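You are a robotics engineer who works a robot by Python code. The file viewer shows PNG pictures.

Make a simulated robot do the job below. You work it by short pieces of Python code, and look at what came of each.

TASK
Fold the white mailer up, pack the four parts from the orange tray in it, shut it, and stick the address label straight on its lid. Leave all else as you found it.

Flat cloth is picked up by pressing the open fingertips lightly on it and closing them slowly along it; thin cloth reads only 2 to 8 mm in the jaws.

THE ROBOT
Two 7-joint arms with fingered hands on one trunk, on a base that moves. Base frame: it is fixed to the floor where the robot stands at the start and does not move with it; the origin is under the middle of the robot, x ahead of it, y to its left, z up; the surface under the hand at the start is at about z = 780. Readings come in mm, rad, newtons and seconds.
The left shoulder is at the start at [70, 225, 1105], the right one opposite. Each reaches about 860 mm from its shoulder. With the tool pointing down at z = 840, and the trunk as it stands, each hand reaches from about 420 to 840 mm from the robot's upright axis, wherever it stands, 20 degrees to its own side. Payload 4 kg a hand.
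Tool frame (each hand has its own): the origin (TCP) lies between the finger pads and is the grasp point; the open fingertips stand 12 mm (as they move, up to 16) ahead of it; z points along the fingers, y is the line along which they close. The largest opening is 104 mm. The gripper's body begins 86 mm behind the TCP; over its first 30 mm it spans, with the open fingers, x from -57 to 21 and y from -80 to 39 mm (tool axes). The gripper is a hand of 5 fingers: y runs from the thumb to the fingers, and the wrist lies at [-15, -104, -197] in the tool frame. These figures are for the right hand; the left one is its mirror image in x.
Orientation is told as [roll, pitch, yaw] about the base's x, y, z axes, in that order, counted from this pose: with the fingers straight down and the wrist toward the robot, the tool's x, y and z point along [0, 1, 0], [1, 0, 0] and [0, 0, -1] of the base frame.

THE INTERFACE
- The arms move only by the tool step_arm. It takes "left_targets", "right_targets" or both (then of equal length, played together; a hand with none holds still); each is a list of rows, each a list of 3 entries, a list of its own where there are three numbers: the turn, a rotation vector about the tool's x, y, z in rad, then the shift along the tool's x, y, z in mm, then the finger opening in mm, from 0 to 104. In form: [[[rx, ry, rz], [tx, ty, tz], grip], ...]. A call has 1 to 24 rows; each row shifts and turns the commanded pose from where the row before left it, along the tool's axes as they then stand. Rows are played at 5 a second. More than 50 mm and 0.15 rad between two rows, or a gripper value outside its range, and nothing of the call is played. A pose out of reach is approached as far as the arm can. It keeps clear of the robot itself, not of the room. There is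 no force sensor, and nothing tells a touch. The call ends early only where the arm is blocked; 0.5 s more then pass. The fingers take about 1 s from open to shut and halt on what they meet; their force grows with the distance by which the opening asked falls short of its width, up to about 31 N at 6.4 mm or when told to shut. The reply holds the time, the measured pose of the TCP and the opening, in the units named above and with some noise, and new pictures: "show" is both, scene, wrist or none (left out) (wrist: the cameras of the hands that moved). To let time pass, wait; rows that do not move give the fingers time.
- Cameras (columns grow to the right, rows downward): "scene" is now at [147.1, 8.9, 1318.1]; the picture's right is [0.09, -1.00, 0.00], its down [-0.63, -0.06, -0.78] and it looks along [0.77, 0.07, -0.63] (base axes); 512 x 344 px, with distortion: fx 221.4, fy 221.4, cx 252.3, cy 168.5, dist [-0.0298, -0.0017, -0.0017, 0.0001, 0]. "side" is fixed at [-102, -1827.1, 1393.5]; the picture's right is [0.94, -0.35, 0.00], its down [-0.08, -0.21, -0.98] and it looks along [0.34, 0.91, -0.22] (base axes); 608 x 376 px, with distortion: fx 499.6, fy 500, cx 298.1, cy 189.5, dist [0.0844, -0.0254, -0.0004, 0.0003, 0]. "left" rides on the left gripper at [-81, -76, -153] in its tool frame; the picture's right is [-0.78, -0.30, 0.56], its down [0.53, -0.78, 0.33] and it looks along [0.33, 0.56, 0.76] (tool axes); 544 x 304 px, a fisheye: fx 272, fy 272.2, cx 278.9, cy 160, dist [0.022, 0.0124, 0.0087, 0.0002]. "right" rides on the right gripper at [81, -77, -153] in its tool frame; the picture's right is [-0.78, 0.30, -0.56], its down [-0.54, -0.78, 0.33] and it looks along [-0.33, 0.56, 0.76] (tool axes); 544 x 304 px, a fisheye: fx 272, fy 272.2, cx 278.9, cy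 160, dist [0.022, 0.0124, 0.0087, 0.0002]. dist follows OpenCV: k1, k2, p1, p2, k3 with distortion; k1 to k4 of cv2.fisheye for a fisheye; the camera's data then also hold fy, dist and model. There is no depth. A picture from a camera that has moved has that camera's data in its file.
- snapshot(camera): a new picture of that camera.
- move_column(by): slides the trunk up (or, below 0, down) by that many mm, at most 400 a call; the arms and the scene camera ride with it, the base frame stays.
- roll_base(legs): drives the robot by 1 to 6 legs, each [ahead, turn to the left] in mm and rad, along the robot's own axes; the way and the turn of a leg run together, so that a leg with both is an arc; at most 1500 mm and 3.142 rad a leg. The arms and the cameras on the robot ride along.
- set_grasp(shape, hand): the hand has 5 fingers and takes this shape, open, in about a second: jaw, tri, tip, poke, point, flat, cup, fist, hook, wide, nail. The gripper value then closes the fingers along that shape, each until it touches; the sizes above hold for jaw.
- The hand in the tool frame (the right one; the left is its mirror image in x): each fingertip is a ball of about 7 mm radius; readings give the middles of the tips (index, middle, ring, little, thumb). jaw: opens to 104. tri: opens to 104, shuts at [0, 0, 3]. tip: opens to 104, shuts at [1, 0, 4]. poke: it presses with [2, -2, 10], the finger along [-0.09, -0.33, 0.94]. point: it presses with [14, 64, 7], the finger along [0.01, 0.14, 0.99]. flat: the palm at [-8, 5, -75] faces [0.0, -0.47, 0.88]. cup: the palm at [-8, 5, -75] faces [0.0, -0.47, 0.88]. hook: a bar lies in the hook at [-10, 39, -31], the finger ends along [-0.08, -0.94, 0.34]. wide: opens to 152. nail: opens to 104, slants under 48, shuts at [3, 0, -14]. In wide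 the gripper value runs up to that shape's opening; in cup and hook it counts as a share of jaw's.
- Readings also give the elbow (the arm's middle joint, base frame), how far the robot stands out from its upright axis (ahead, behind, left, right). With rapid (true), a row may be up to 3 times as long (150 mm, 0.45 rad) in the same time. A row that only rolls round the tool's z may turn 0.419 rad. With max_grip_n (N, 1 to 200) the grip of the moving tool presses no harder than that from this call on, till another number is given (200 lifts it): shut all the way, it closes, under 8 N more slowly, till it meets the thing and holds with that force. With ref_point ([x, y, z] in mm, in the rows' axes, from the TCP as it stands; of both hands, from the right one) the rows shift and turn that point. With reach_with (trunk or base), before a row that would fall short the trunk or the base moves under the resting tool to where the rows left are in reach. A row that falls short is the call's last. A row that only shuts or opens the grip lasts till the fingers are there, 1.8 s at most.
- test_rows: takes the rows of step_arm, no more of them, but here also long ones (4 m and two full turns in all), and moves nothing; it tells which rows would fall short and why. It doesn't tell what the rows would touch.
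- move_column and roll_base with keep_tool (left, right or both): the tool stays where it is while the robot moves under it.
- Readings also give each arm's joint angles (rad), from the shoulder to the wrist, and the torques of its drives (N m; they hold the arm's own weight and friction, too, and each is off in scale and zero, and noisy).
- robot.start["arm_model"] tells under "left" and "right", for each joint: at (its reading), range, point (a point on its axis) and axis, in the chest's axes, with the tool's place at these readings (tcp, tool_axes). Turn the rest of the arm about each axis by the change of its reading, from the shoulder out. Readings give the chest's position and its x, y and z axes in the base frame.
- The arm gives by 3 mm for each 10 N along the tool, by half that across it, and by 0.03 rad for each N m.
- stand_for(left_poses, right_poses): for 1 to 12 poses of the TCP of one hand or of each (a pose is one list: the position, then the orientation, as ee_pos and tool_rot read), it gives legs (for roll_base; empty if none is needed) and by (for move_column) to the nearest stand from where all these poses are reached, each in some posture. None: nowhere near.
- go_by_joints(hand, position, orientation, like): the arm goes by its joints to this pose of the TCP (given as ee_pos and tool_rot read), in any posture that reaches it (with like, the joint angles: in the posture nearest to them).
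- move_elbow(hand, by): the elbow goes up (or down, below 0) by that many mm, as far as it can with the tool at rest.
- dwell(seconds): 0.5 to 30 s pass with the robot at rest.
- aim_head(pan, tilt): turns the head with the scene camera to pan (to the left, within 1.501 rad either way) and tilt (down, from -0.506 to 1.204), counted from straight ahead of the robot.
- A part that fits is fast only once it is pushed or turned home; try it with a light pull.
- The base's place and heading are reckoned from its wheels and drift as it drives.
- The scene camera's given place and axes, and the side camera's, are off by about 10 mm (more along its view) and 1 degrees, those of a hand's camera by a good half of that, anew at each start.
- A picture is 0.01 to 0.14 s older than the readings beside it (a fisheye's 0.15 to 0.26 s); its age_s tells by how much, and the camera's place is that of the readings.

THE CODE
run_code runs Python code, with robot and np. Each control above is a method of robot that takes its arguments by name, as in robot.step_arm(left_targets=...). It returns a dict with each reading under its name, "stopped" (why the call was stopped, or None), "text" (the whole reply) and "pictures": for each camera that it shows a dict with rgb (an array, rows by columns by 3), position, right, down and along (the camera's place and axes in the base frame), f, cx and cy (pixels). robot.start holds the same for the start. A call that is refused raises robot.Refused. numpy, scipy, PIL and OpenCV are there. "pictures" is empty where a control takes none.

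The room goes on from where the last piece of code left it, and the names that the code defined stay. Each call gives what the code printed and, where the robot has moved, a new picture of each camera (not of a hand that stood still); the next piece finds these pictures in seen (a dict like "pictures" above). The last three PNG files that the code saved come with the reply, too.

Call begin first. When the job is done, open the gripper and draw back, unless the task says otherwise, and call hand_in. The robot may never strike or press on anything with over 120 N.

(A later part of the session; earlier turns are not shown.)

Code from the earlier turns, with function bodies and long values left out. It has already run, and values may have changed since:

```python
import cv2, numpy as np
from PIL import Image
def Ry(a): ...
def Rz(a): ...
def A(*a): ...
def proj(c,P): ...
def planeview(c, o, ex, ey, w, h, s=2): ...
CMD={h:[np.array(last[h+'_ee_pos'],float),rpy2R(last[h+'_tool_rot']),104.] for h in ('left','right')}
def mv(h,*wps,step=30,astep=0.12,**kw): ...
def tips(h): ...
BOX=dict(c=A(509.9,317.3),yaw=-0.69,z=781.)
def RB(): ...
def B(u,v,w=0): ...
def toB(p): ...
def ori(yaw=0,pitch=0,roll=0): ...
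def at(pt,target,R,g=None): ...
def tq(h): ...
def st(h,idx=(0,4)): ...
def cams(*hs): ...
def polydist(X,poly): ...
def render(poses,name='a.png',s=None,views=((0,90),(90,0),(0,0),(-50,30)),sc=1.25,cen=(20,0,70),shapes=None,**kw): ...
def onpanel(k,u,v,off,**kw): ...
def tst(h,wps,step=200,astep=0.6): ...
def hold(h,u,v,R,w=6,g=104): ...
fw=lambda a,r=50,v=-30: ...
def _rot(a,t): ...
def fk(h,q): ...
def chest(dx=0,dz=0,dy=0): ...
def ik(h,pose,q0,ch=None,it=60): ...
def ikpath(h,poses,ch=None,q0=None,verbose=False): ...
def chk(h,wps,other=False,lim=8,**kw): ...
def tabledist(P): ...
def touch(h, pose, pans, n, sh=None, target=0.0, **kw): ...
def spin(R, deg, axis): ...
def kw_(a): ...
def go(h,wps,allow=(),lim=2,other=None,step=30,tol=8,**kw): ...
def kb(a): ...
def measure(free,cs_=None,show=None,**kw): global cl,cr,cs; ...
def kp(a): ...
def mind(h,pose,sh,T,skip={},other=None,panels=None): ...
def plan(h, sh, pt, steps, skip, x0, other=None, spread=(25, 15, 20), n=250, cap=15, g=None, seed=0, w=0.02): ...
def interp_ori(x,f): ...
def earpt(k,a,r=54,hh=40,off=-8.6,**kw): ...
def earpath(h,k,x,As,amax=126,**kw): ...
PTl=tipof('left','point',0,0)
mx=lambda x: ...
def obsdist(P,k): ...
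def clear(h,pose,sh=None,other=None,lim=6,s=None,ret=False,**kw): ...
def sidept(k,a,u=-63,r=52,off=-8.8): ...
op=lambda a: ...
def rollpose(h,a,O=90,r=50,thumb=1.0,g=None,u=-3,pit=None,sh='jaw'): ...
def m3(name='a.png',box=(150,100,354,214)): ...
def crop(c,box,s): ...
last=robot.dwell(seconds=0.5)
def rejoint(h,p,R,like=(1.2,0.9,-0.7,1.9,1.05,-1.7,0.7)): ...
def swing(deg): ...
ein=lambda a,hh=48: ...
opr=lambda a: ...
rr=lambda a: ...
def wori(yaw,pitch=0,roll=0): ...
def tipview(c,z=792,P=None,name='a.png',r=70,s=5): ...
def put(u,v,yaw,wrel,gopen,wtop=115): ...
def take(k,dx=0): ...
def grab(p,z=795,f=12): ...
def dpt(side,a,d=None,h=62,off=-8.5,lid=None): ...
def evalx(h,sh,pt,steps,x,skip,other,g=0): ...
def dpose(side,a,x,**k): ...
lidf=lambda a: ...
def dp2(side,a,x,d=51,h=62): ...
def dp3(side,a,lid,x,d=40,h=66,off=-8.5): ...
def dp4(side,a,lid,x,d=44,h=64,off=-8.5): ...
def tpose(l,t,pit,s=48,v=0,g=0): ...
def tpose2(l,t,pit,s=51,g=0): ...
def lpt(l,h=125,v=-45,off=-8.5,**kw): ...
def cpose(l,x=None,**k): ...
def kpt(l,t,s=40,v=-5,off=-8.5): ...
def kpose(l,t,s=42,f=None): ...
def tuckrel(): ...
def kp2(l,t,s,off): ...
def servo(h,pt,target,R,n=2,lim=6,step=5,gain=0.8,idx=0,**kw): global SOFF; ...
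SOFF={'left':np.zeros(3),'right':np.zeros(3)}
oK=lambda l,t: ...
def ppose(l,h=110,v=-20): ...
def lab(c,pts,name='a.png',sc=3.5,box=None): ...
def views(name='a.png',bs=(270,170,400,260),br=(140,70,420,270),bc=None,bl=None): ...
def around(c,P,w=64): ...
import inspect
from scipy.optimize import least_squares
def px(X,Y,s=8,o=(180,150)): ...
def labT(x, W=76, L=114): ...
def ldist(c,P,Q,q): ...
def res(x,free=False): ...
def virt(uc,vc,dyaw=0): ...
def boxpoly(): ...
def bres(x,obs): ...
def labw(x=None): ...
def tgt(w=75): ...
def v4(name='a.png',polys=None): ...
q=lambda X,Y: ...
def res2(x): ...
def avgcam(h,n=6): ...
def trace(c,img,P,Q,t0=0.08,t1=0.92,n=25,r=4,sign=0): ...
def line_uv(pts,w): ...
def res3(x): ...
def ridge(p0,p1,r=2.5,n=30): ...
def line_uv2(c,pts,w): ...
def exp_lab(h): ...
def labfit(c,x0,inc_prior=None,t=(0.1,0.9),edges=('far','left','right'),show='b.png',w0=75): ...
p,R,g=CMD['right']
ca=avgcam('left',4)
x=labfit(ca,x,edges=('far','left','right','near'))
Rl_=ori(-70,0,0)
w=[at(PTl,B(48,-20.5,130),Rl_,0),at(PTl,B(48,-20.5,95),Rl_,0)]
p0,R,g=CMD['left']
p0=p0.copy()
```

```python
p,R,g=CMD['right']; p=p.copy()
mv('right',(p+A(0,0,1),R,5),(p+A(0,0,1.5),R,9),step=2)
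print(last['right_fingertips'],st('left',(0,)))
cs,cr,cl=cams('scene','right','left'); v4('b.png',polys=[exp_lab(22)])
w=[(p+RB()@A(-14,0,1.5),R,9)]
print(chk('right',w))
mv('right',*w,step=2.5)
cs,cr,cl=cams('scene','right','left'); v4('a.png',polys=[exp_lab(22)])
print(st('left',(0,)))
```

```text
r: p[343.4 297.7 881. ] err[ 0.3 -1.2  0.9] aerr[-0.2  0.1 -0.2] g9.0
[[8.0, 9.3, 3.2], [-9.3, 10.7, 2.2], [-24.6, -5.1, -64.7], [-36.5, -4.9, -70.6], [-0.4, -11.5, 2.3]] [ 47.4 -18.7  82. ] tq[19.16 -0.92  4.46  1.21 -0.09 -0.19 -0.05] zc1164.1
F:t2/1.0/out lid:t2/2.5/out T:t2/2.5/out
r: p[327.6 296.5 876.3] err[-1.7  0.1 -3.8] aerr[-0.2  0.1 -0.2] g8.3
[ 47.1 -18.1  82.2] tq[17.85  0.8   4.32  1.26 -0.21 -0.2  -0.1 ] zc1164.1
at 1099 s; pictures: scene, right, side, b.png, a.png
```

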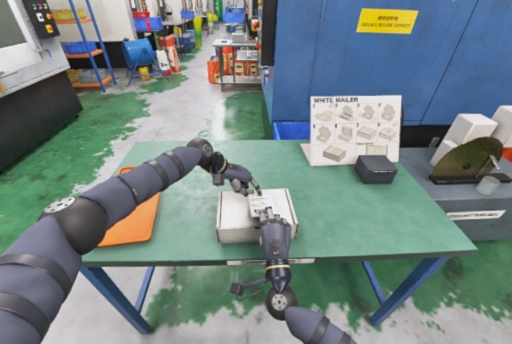

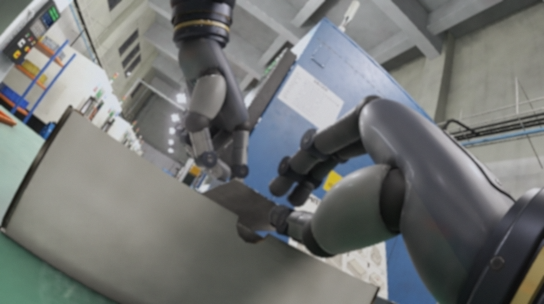

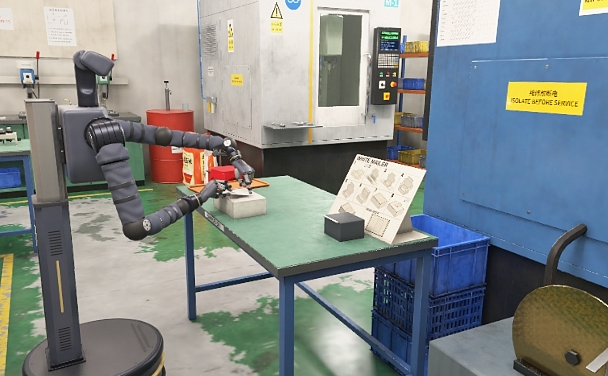

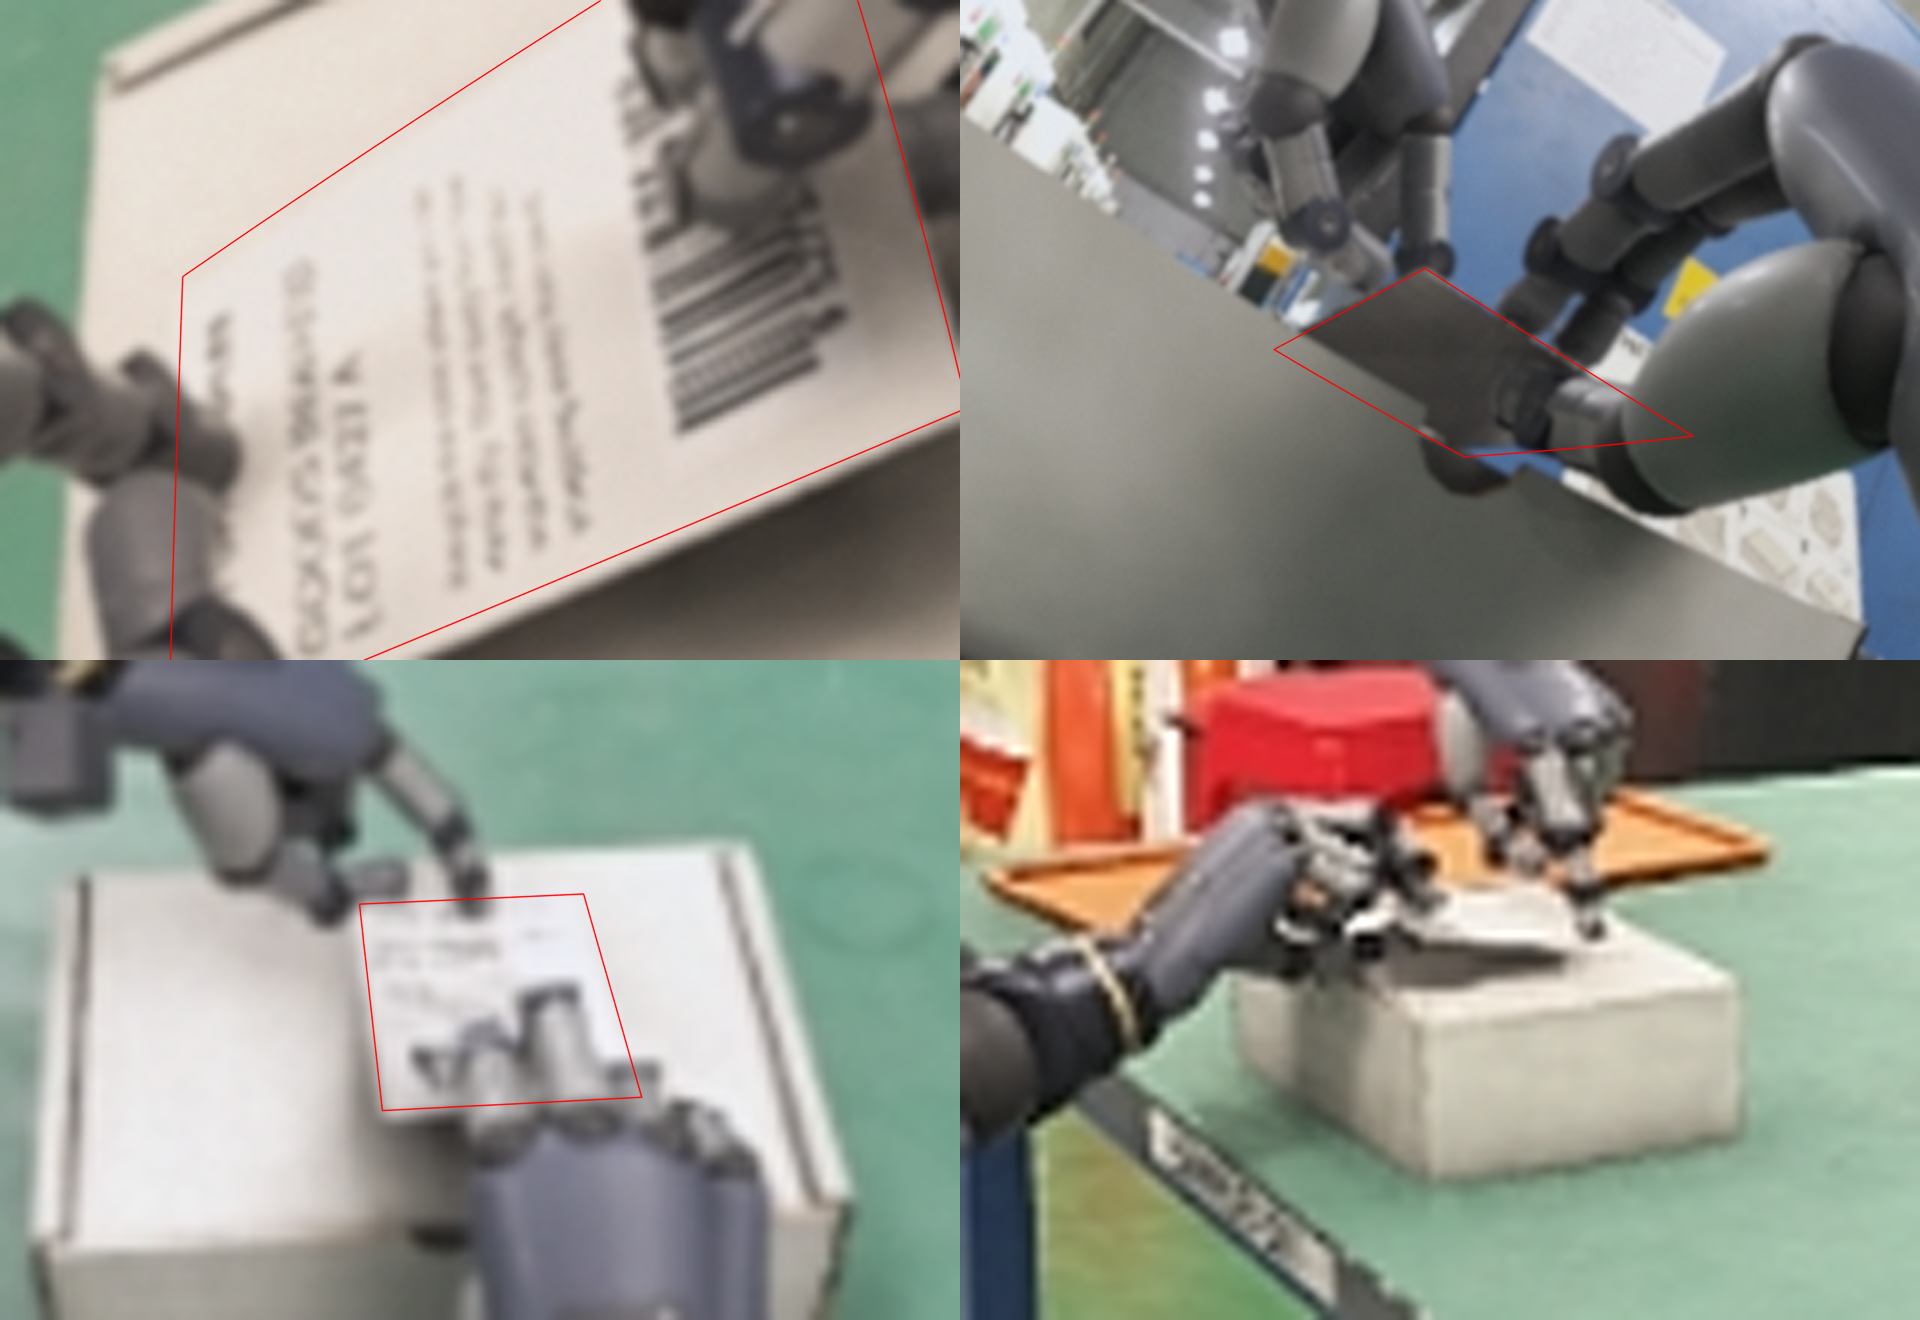

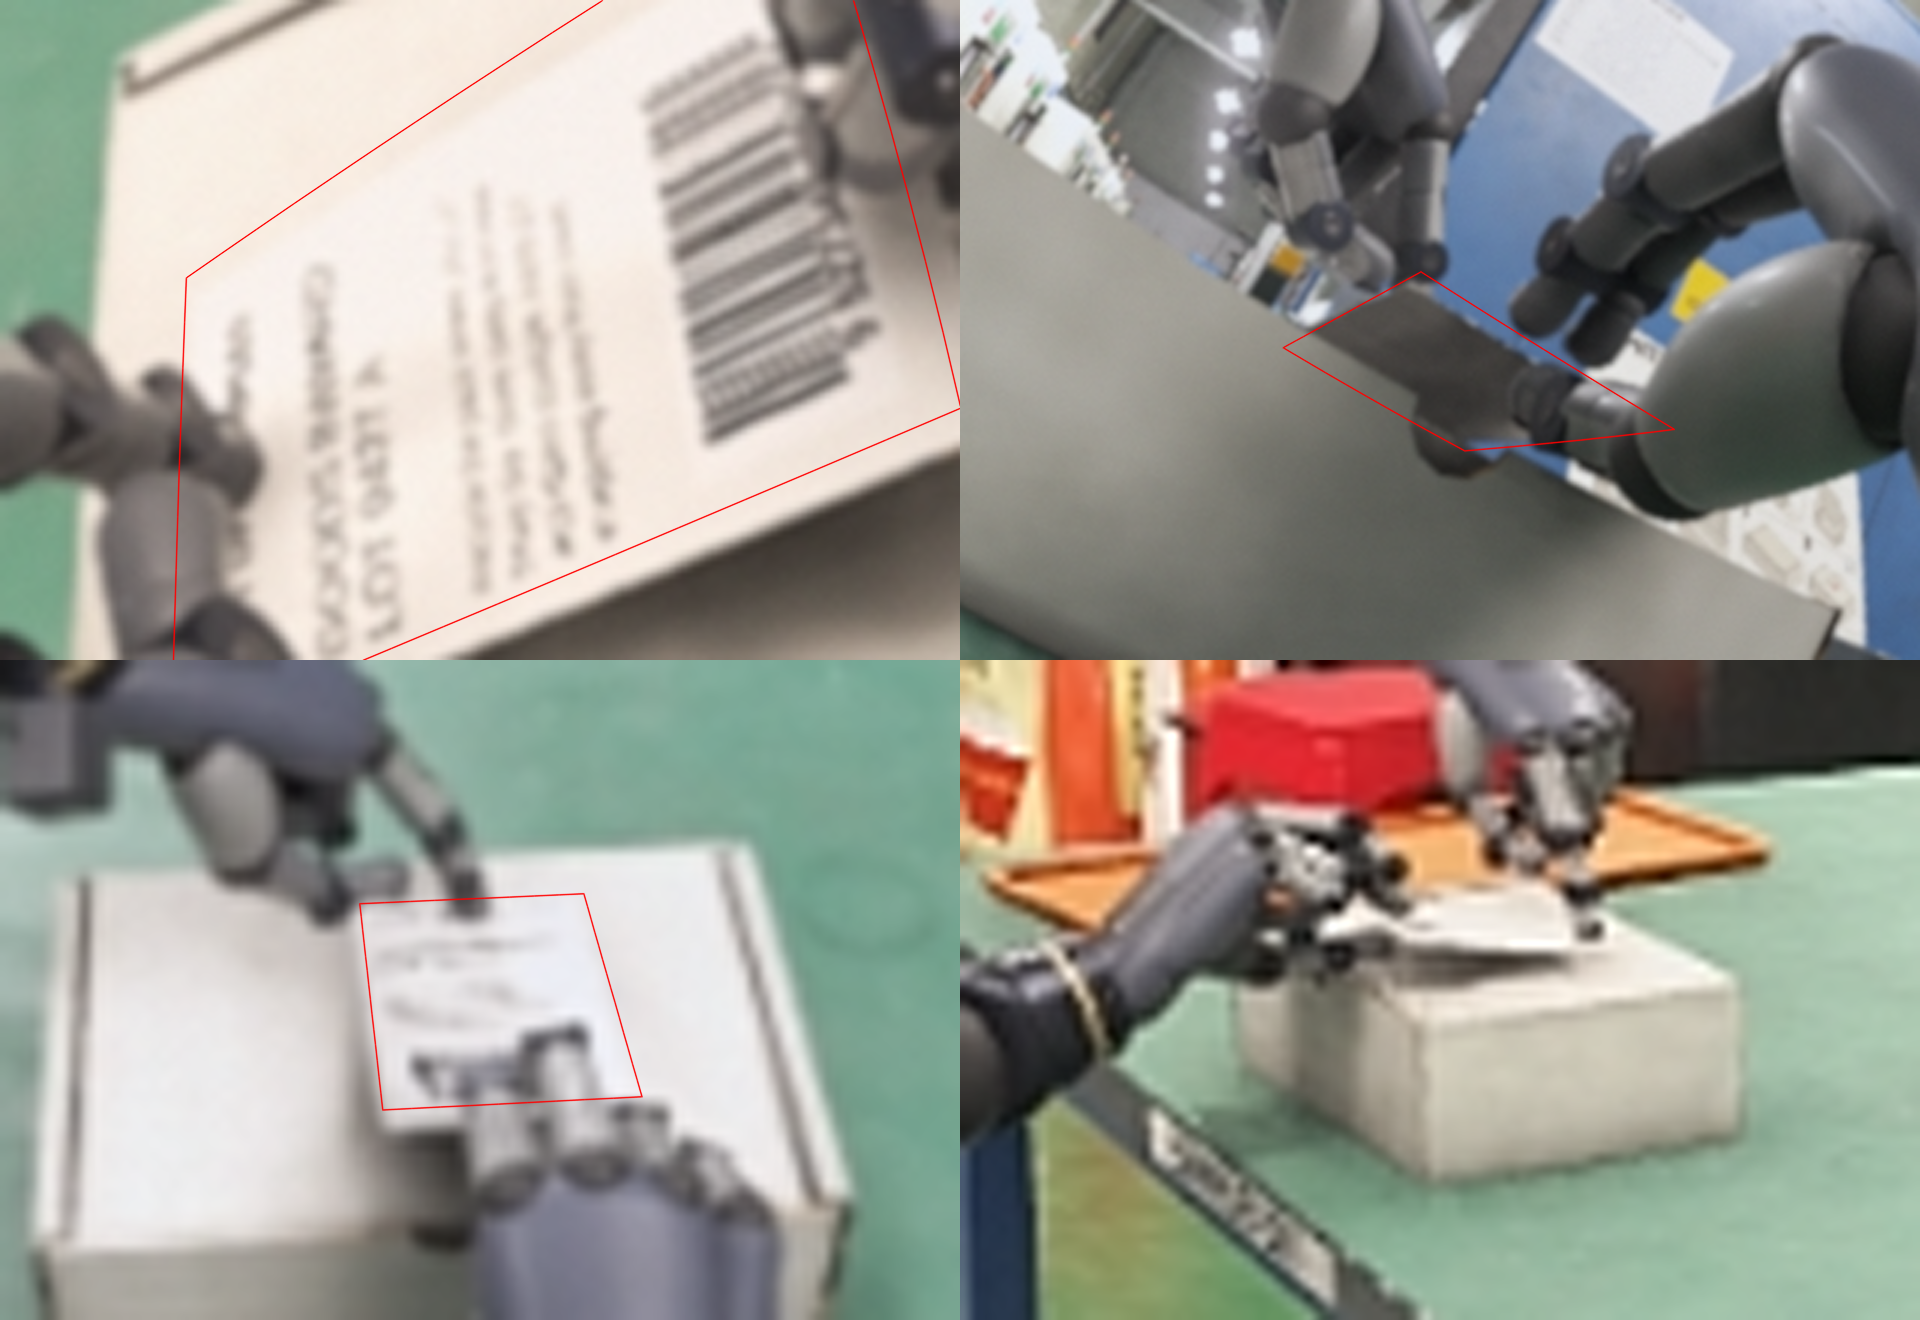

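```python
mv('right',(p+RB()@A(-18,0,4.5),R,9),(p+RB()@A(-30,0,5),R,9),step=2.5)
cs,cr,cl=cams('scene','right','left'); v4('a.png',polys=[tgt()])
print(st('left',(0,)))
```

```text
r: p[313.8 294.3 881.9] err[ 0.2  0.8 -1.7] aerr[-0.2  0.1 -0.2] g7.6
[ 46.5 -18.4  79.2] tq[21.17 -1.1   5.33  1.52  0.24  0.41  0.05] zc1164.1
at 1101 s; pictures: scene, right, left, side, a.png
```

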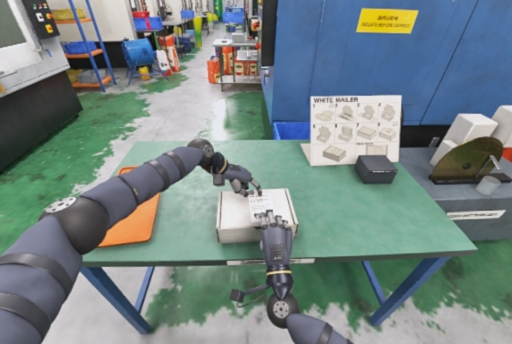

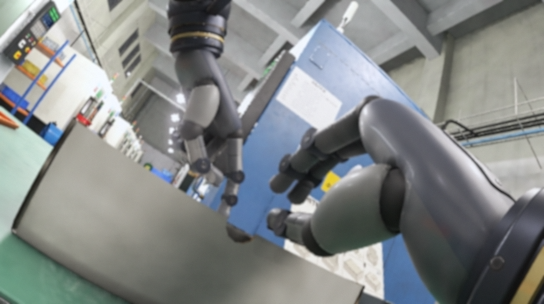

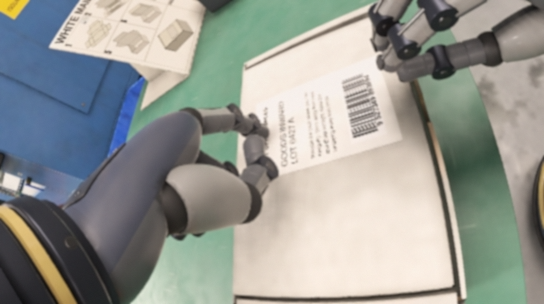

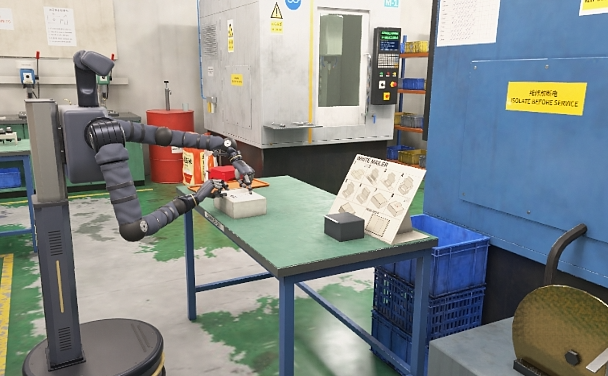

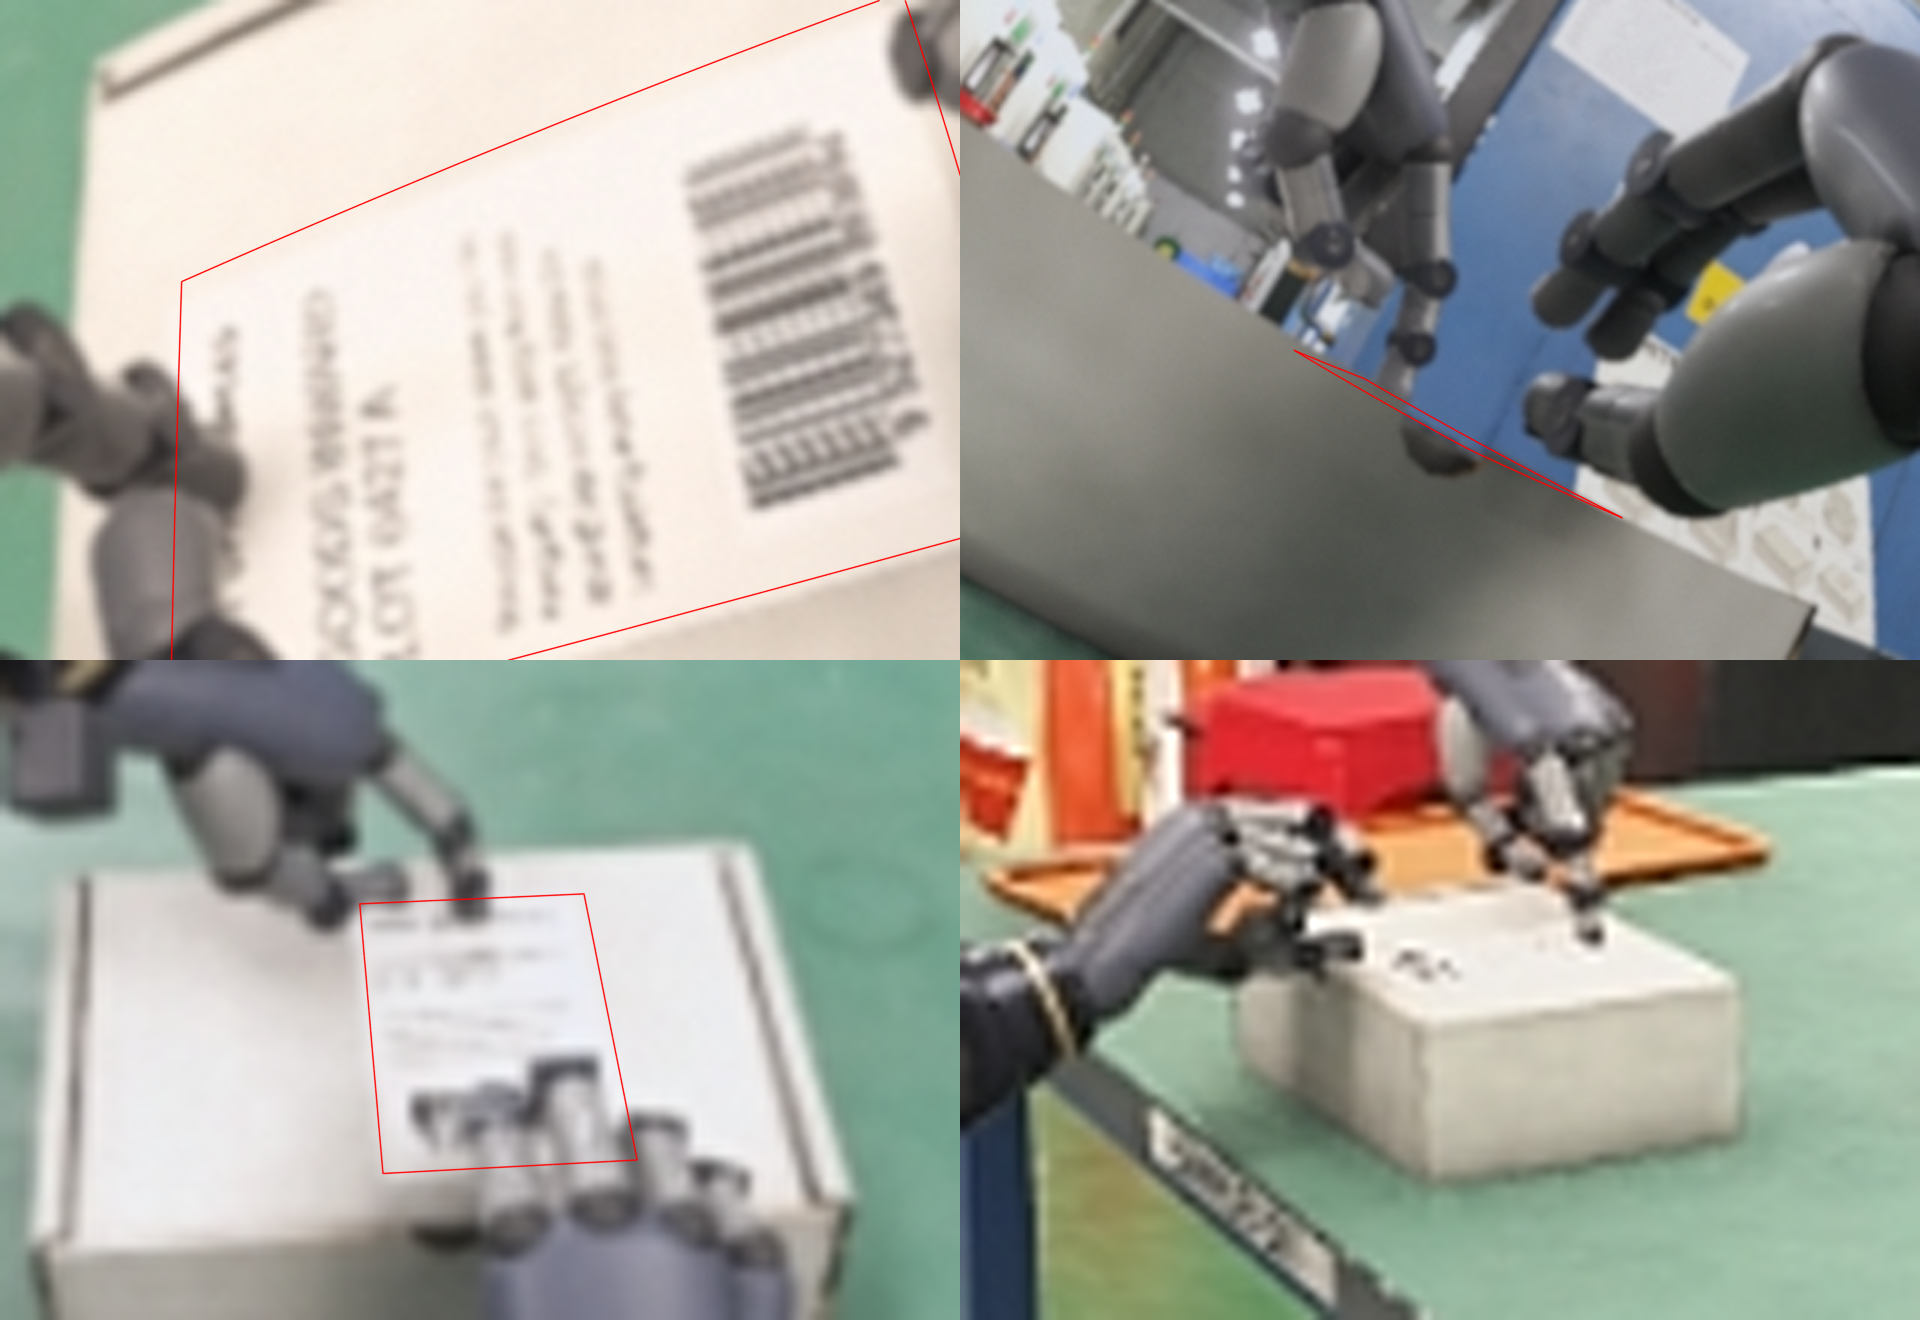

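```python
p,R,g=CMD['right']; p=p.copy()
w=[(p+RB()@A(-20,0,8),R,9),(p+RB()@A(-30,-30,60),R,9),(p+RB()@A(0,-170,110),ori(0,-60),9)]
print(chk('right',w,other=tuple(CMD['left'])),tst('right',w))
mv('right',*w,step=20)
pl,R,g=CMD['left']; pl=pl.copy()
mv('left',(pl+A(0,0,12),R,0),step=4)
mv('left',at(PTl,B(60,-10,150),Rl_,0),step=20)
ca=avgcam('left',4); x=labfit(ca,[55.5,-19,0,0],inc_prior=(-0.7,0.2),edges=('far','left','right','near'),w0=74.5)
f=ca['f32']; back=trace(ca,f[...,0],B(76,100,75),B(76,-110,75)); print('back',line_uv2(ca,back,75))
b=planeview if False else None
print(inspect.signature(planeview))
```

```text
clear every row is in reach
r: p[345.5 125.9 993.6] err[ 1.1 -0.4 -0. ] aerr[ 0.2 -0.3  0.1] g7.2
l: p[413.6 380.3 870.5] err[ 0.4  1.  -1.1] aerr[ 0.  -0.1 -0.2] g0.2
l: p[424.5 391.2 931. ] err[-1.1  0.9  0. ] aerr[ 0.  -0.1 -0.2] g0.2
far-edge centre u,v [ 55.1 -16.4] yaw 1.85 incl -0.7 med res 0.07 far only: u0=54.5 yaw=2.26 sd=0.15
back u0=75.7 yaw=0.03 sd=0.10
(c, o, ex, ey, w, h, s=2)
at 1109 s; pictures: scene, right, left, side, b.png
```

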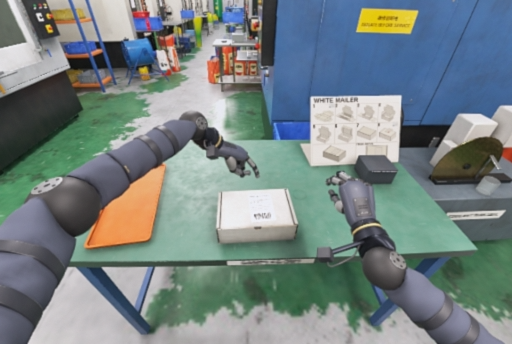

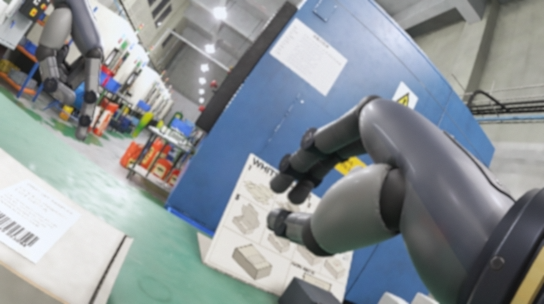

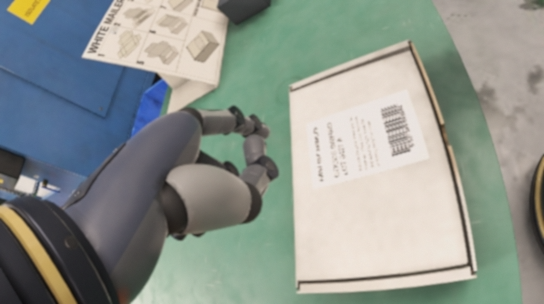

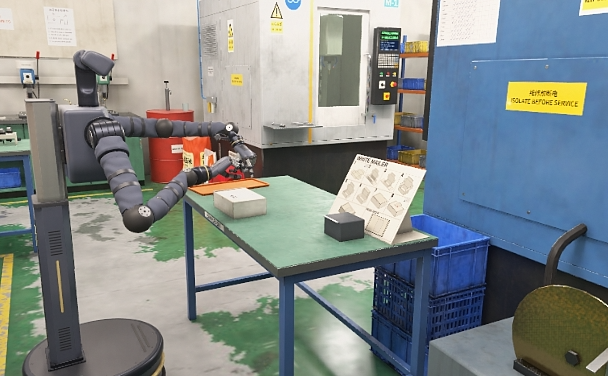

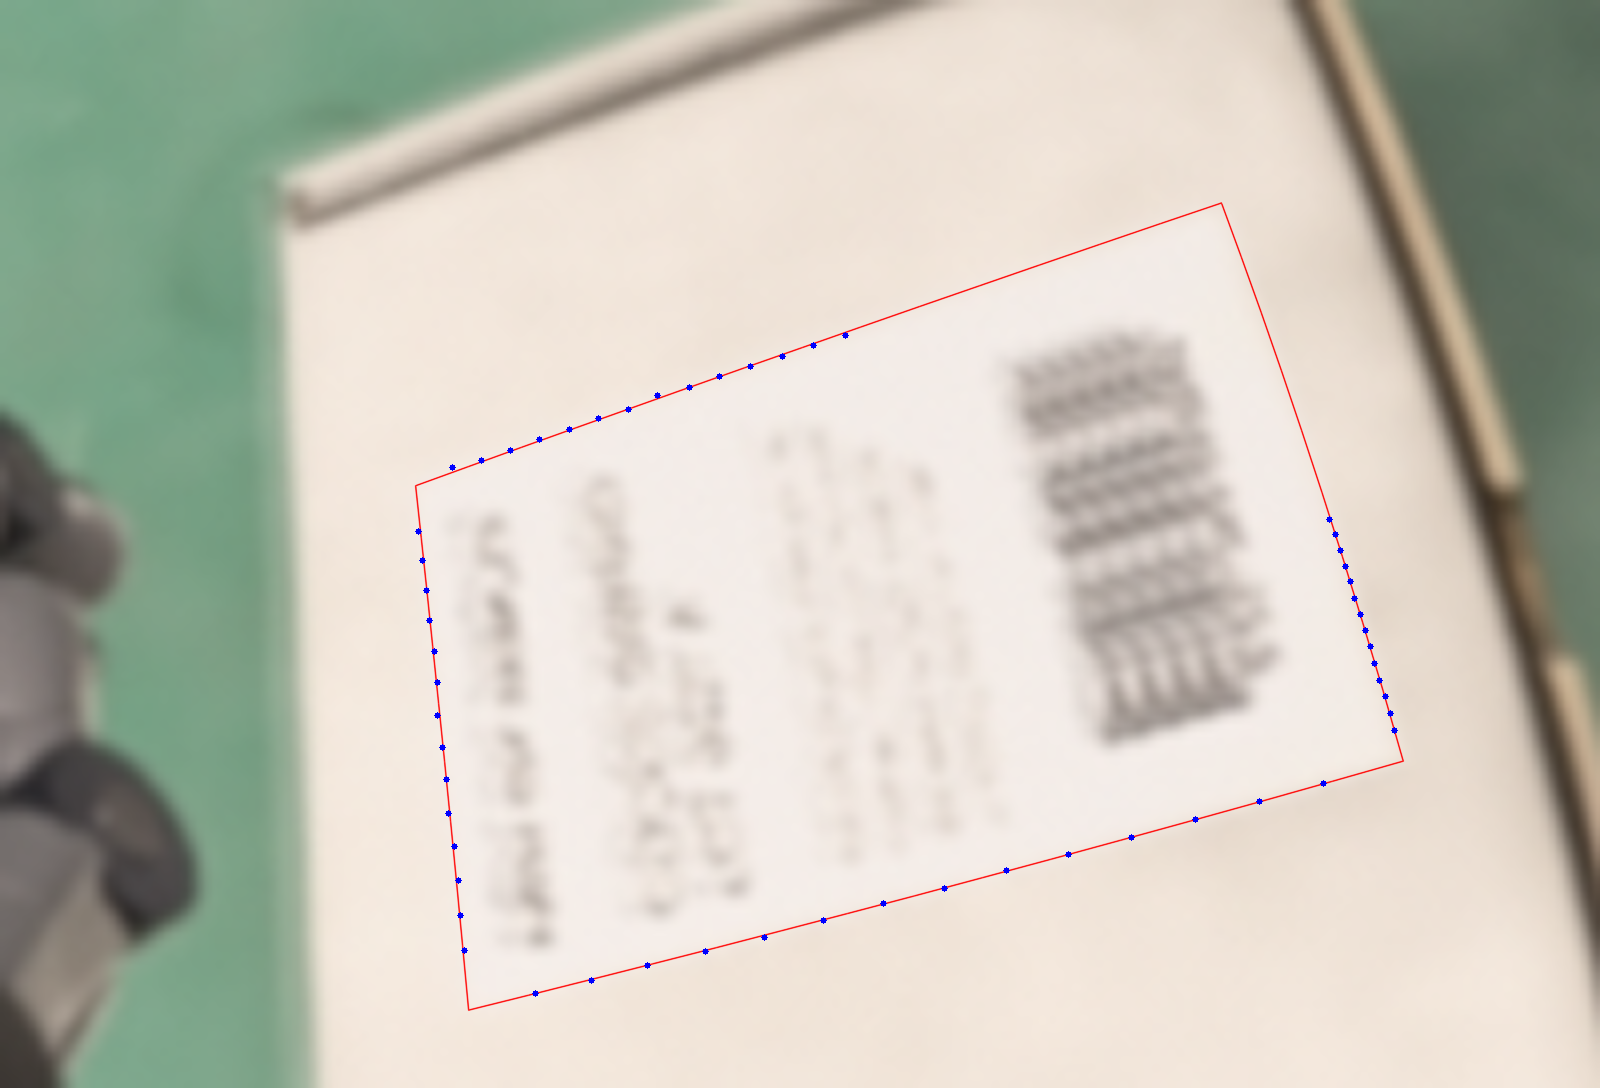

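```python
def topbox(c,w=74,s=5,name='a.png',polys=()):
    us=np.arange(95,-95,-1/s); vs=np.arange(135,-135,-1/s); U,V=np.meshgrid(us,vs,indexing='ij')
    P=np.stack([U.ravel(),V.ravel(),np.full(U.size,w)],1)@RB().T+A(BOX['c'][0],BOX['c'][1],BOX['z'])
    uv=proj(c,P).astype(np.float32); im=cv2.remap(c['rgb'],uv[:,0].reshape(U.shape),uv[:,1].reshape(U.shape),cv2.INTER_CUBIC)
    im=np.clip((im.astype(float)-120)*2,0,255).astype(np.uint8)
    for pl_ in polys:
        q_=toB(np.array(pl_)); cv2.polylines(im,[np.stack([(135-q_[:,1])*s,(95-q_[:,0])*s],1).round().astype(np.int32)],False,(255,0,0),1)
    if name: Image.fromarray(im).save(name)
    return im
robot.dwell(seconds=0.5)
ca=avgcam('left',5); x=labfit(ca,x,inc_prior=(-0.7,0.2),edges=('far','left','right','near'),w0=74.5,show=None)
topbox(ca,polys=[tgt(74)])
```

```text
far-edge centre u,v [ 55.2 -16.2] yaw 1.86 incl -0.7 med res 0.08 far only: u0=54.7 yaw=1.95 sd=0.24
at 1111 s; pictures: scene, side, a.png
```

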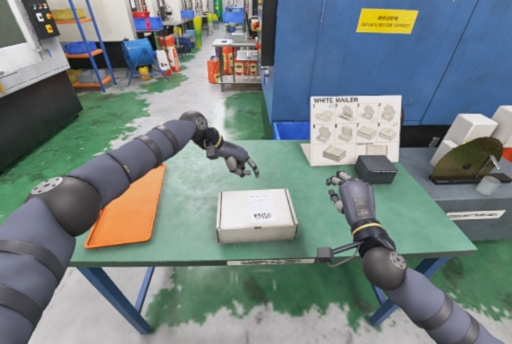

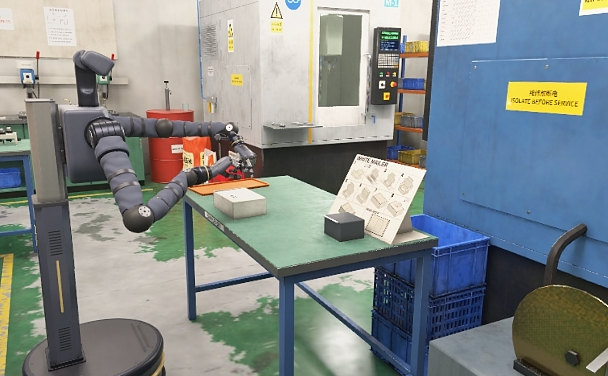

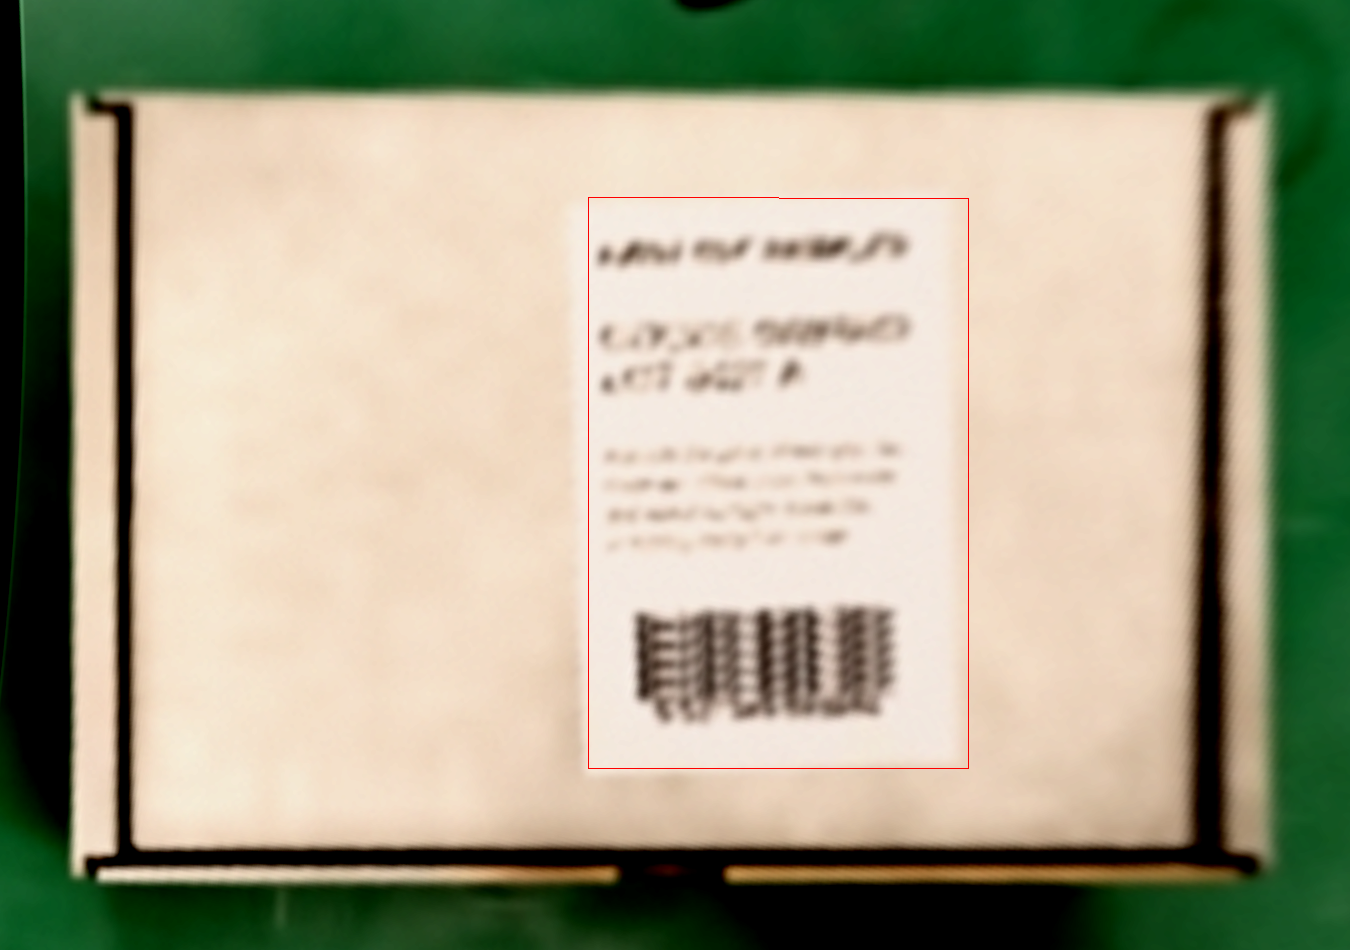

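```python
SOFF['left']=np.zeros(3)
go('left',[at(PTl,B(45,-17,92),Rl_,0)],other=tuple(CMD['right']),step=15)
print(servo('left',PTl,B(45,-17,86),Rl_,3),SOFF['left'])
p0,R,g=CMD['left']; p0=p0.copy(); t0=tq('left').copy(); print(t0)
for dz in (2,3.5,5,6,7,8,9):
    mv('left',(p0+A(0,0,-dz),R,0),step=2,verbose=False)
    print(dz,st('left',(0,)),last['left_fingertips'][0])
    if tq('left')[0]<t0[0]-1.4 and dz>=5: break
```

```text
l: p[413.7 381.1 872.5] err[ 1.6  0.4 -0.5] aerr[ 0.  -0.1 -0.2] g0.2
[ 45.4 -16.6  85.7] [-1.025  0.242  0.84 ]
[21.25  0.02  5.83  1.99  0.35  0.54  0.02]
2 [ 45.3 -17.6  82.9] tq[21.34 -0.83  6.37  1.65  0.31  0.48  0.  ] zc1163.7 [-13.5, 63.5, 0.4]
3.5 [ 46.1 -17.   82.8] tq[21.29 -0.52  6.19  1.32  0.41  0.49  0.03] zc1163.7 [-13.5, 63.5, 0.4]
5 [ 46.5 -16.3  81. ] tq[20.97 -0.7   6.52  1.6   0.36  0.52  0.04] zc1163.7 [-13.5, 63.5, 0.4]
6 [ 45.8 -16.5  79.2] tq[21.1  -0.84  6.1   2.14  0.4   0.53 -0.03] zc1163.8 [-13.5, 63.5, 0.4]
7 [ 46.7 -18.2  79.9] tq[20.52 -0.54  6.27  1.36  0.27  0.37  0.01] zc1163.8 [-13.5, 63.5, 0.4]
8 [ 46.4 -18.2  78.4] tq[19.78 -0.79  6.13  1.21  0.28  0.3  -0.04] zc1163.8 [-13.5, 63.5, 0.4]
at 1118 s; pictures: scene, left, side
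```

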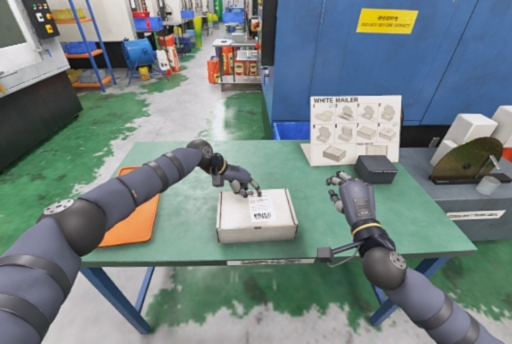

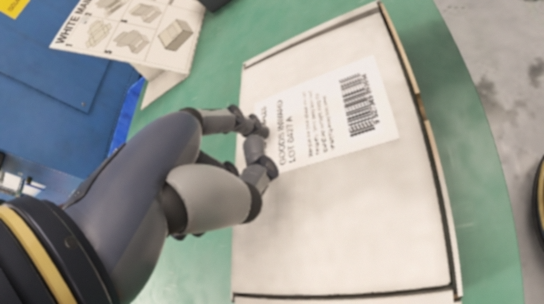

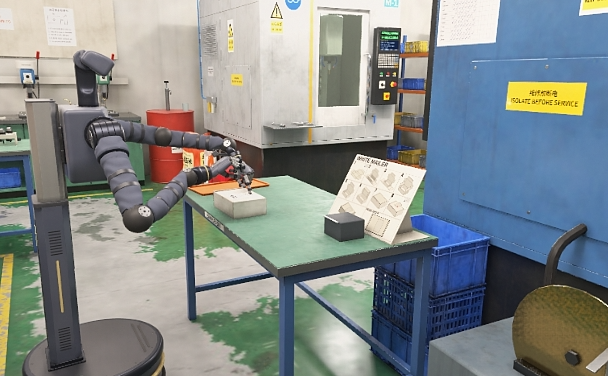

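```python
p1,R,g=CMD['left']; p1=p1.copy()
for dv in (-1.5,-3):
    mv('left',(p1+RB()@A(0,dv,0),R,0),step=1,verbose=False); print(dv,st('left',(0,)))
mv('left',(p1+RB()@A(0,-3,10),R,0),step=4,verbose=False)
mv('left',at(PTl,B(60,-10,150),Rl_,0),step=20)
robot.dwell(seconds=0.6)
ca=avgcam('left',4); x=labfit(ca,x,inc_prior=(-0.7,0.2),edges=('far','left','right','near'),w0=74.5,show=None)
f=ca['f32']; back=trace(ca,f[...,0],B(76,100,75),B(76,-110,75)); print('back',line_uv2(ca,back,75))
topbox(ca,polys=[tgt(74)])
```

```text
-1.5 [ 45.2 -17.1  78.5] tq[19.34 -1.65  5.29  1.72  0.14  0.22  0.03] zc1163.8
-3 [ 46.7 -18.6  78.4] tq[20.16 -0.99  5.08  1.52  0.22  0.27  0.04] zc1163.7
l: p[424.3 392.  929.4] err[-1.3  1.7 -1.6] aerr[-0.1 -0.1 -0.2] g96.1
far-edge centre u,v [ 55.5 -15.9] yaw 1.88 incl -0.7 med res 0.09 far only: u0=54.9 yaw=2.03 sd=0.18
back u0=76.1 yaw=0.02 sd=0.11
at 1123 s; pictures: scene, left, side, a.png
```

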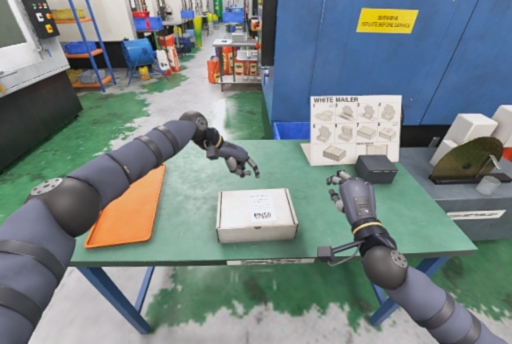

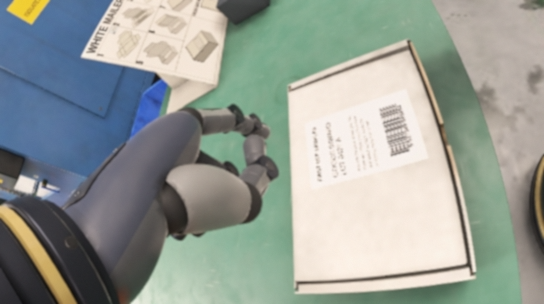

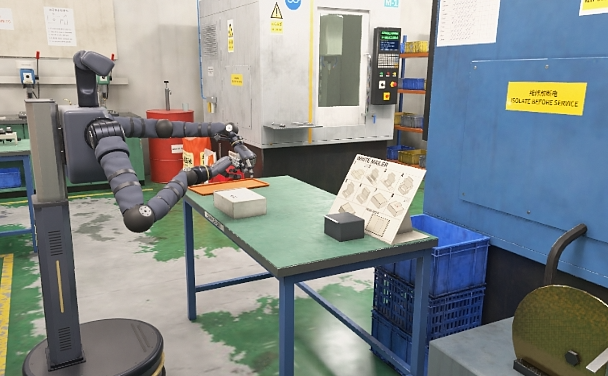

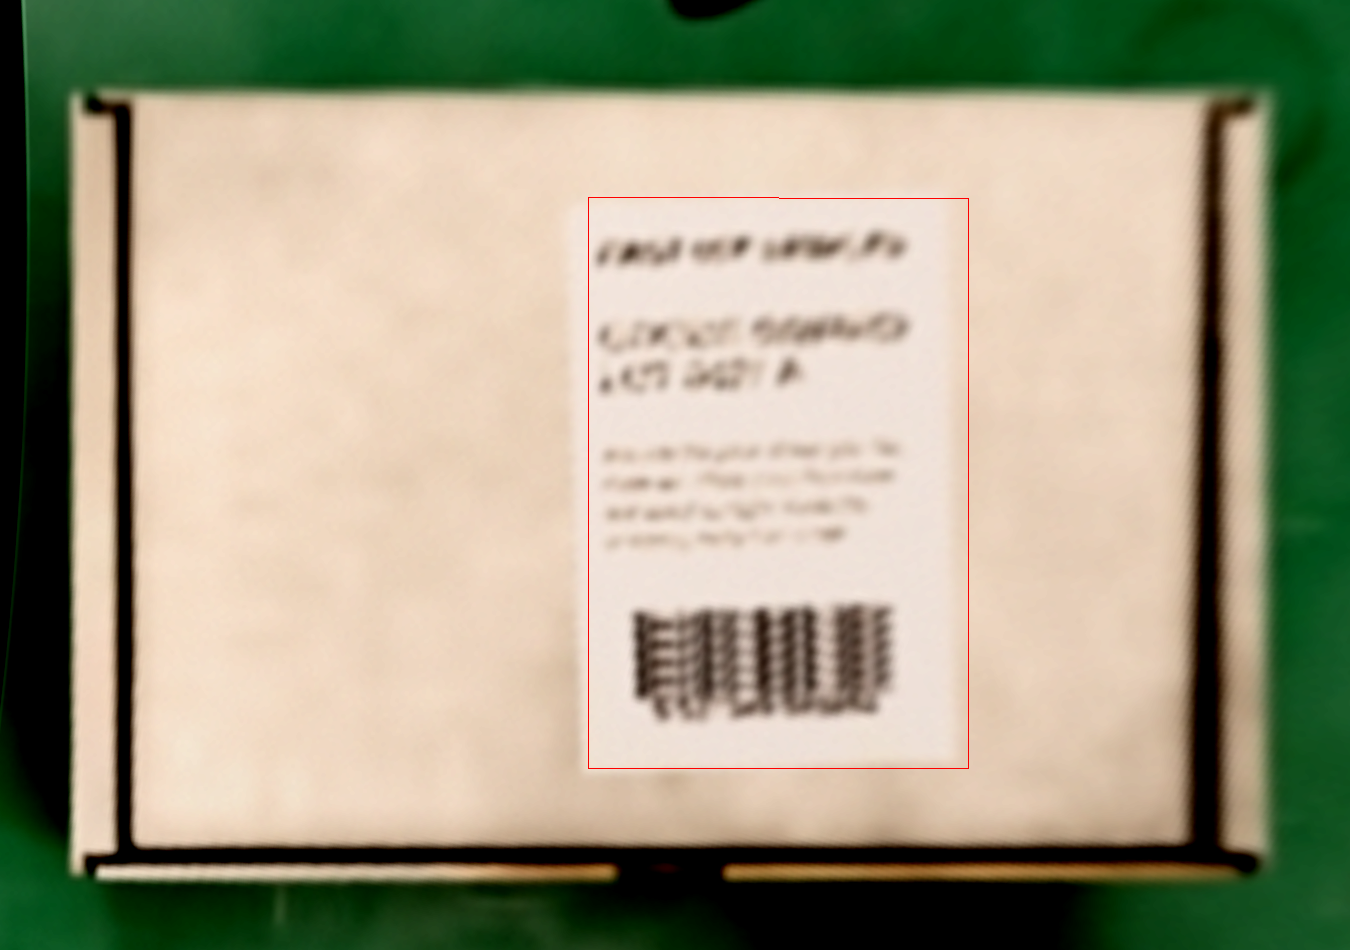

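```python
print(last['left_fingertips'],last['left_grip_width'],CMD['left'][2])
def press(u,v,dtq=3.2,wmin=76,R=None,hold=0.6):
    R=Rl_ if R is None else R
    go('left',[at(PTl,B(u,v,92),R,0)],other=tuple(CMD['right']),step=15,verbose=False)
    servo('left',PTl,B(u,v,85),R,1); p0=CMD['left'][0].copy(); t0=tq('left')[0]; log=[]
    for dz in (3,5,6.5,8,9.5,11,12.5,14,15.5):
        mv('left',(p0+A(0,0,-dz),R,0),step=2,verbose=False,tol=12)
        w_=toB(tips('left'))[0][2]; d=t0-tq('left')[0]; log.append(f'{dz}:{w_:.1f}/{d:.1f}')
        if d>dtq or w_<wmin: break
    robot.dwell(seconds=hold)
    print((u,v),' '.join(log),np.round(toB(tips('left'))[0],1))
    mv('left',(p0+A(0,0,6),R,0),step=5,verbose=False,tol=12)
SOFF['left']=np.zeros(3)
press(44,10,4.5); press(45,-43,4.5); press(20,-17,3.5,75.5); press(-2,-18,3.2,75)
```

```text
[[-14.5, 61.9, -0.1], [9.2, -8.4, -57.9], [24.1, -10.2, -62.0], [37.6, -10.3, -66.4], [-18.1, 31.3, -27.3]] 96.1 0.0
(44, 10) 3:79.8/-0.2 5:78.5/1.2 6.5:78.5/2.1 8:80.7/2.9 9.5:80.2/3.8 11:78.5/4.6 [47.1  9.4 78.5]
(45, -43) 3:81.6/-0.4 5:80.9/0.0 6.5:80.6/1.1 8:79.3/2.1 9.5:79.3/2.9 11:79.4/4.7 [ 48.9 -44.3  79.4]
(20, -17) 3:81.4/0.3 5:78.7/0.8 6.5:79.1/0.9 8:78.6/1.6 9.5:78.4/2.1 11:77.9/3.7 [ 19.8 -16.6  77.9]
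(-2, -18) 3:81.8/-0.1 5:79.8/0.1 6.5:77.5/0.5 8:78.9/1.6 9.5:78.5/2.7 11:78.0/2.9 12.5:78.9/3.5 [ -1.2 -19.2  78.9]
at 1153 s; pictures: scene, left, side
```

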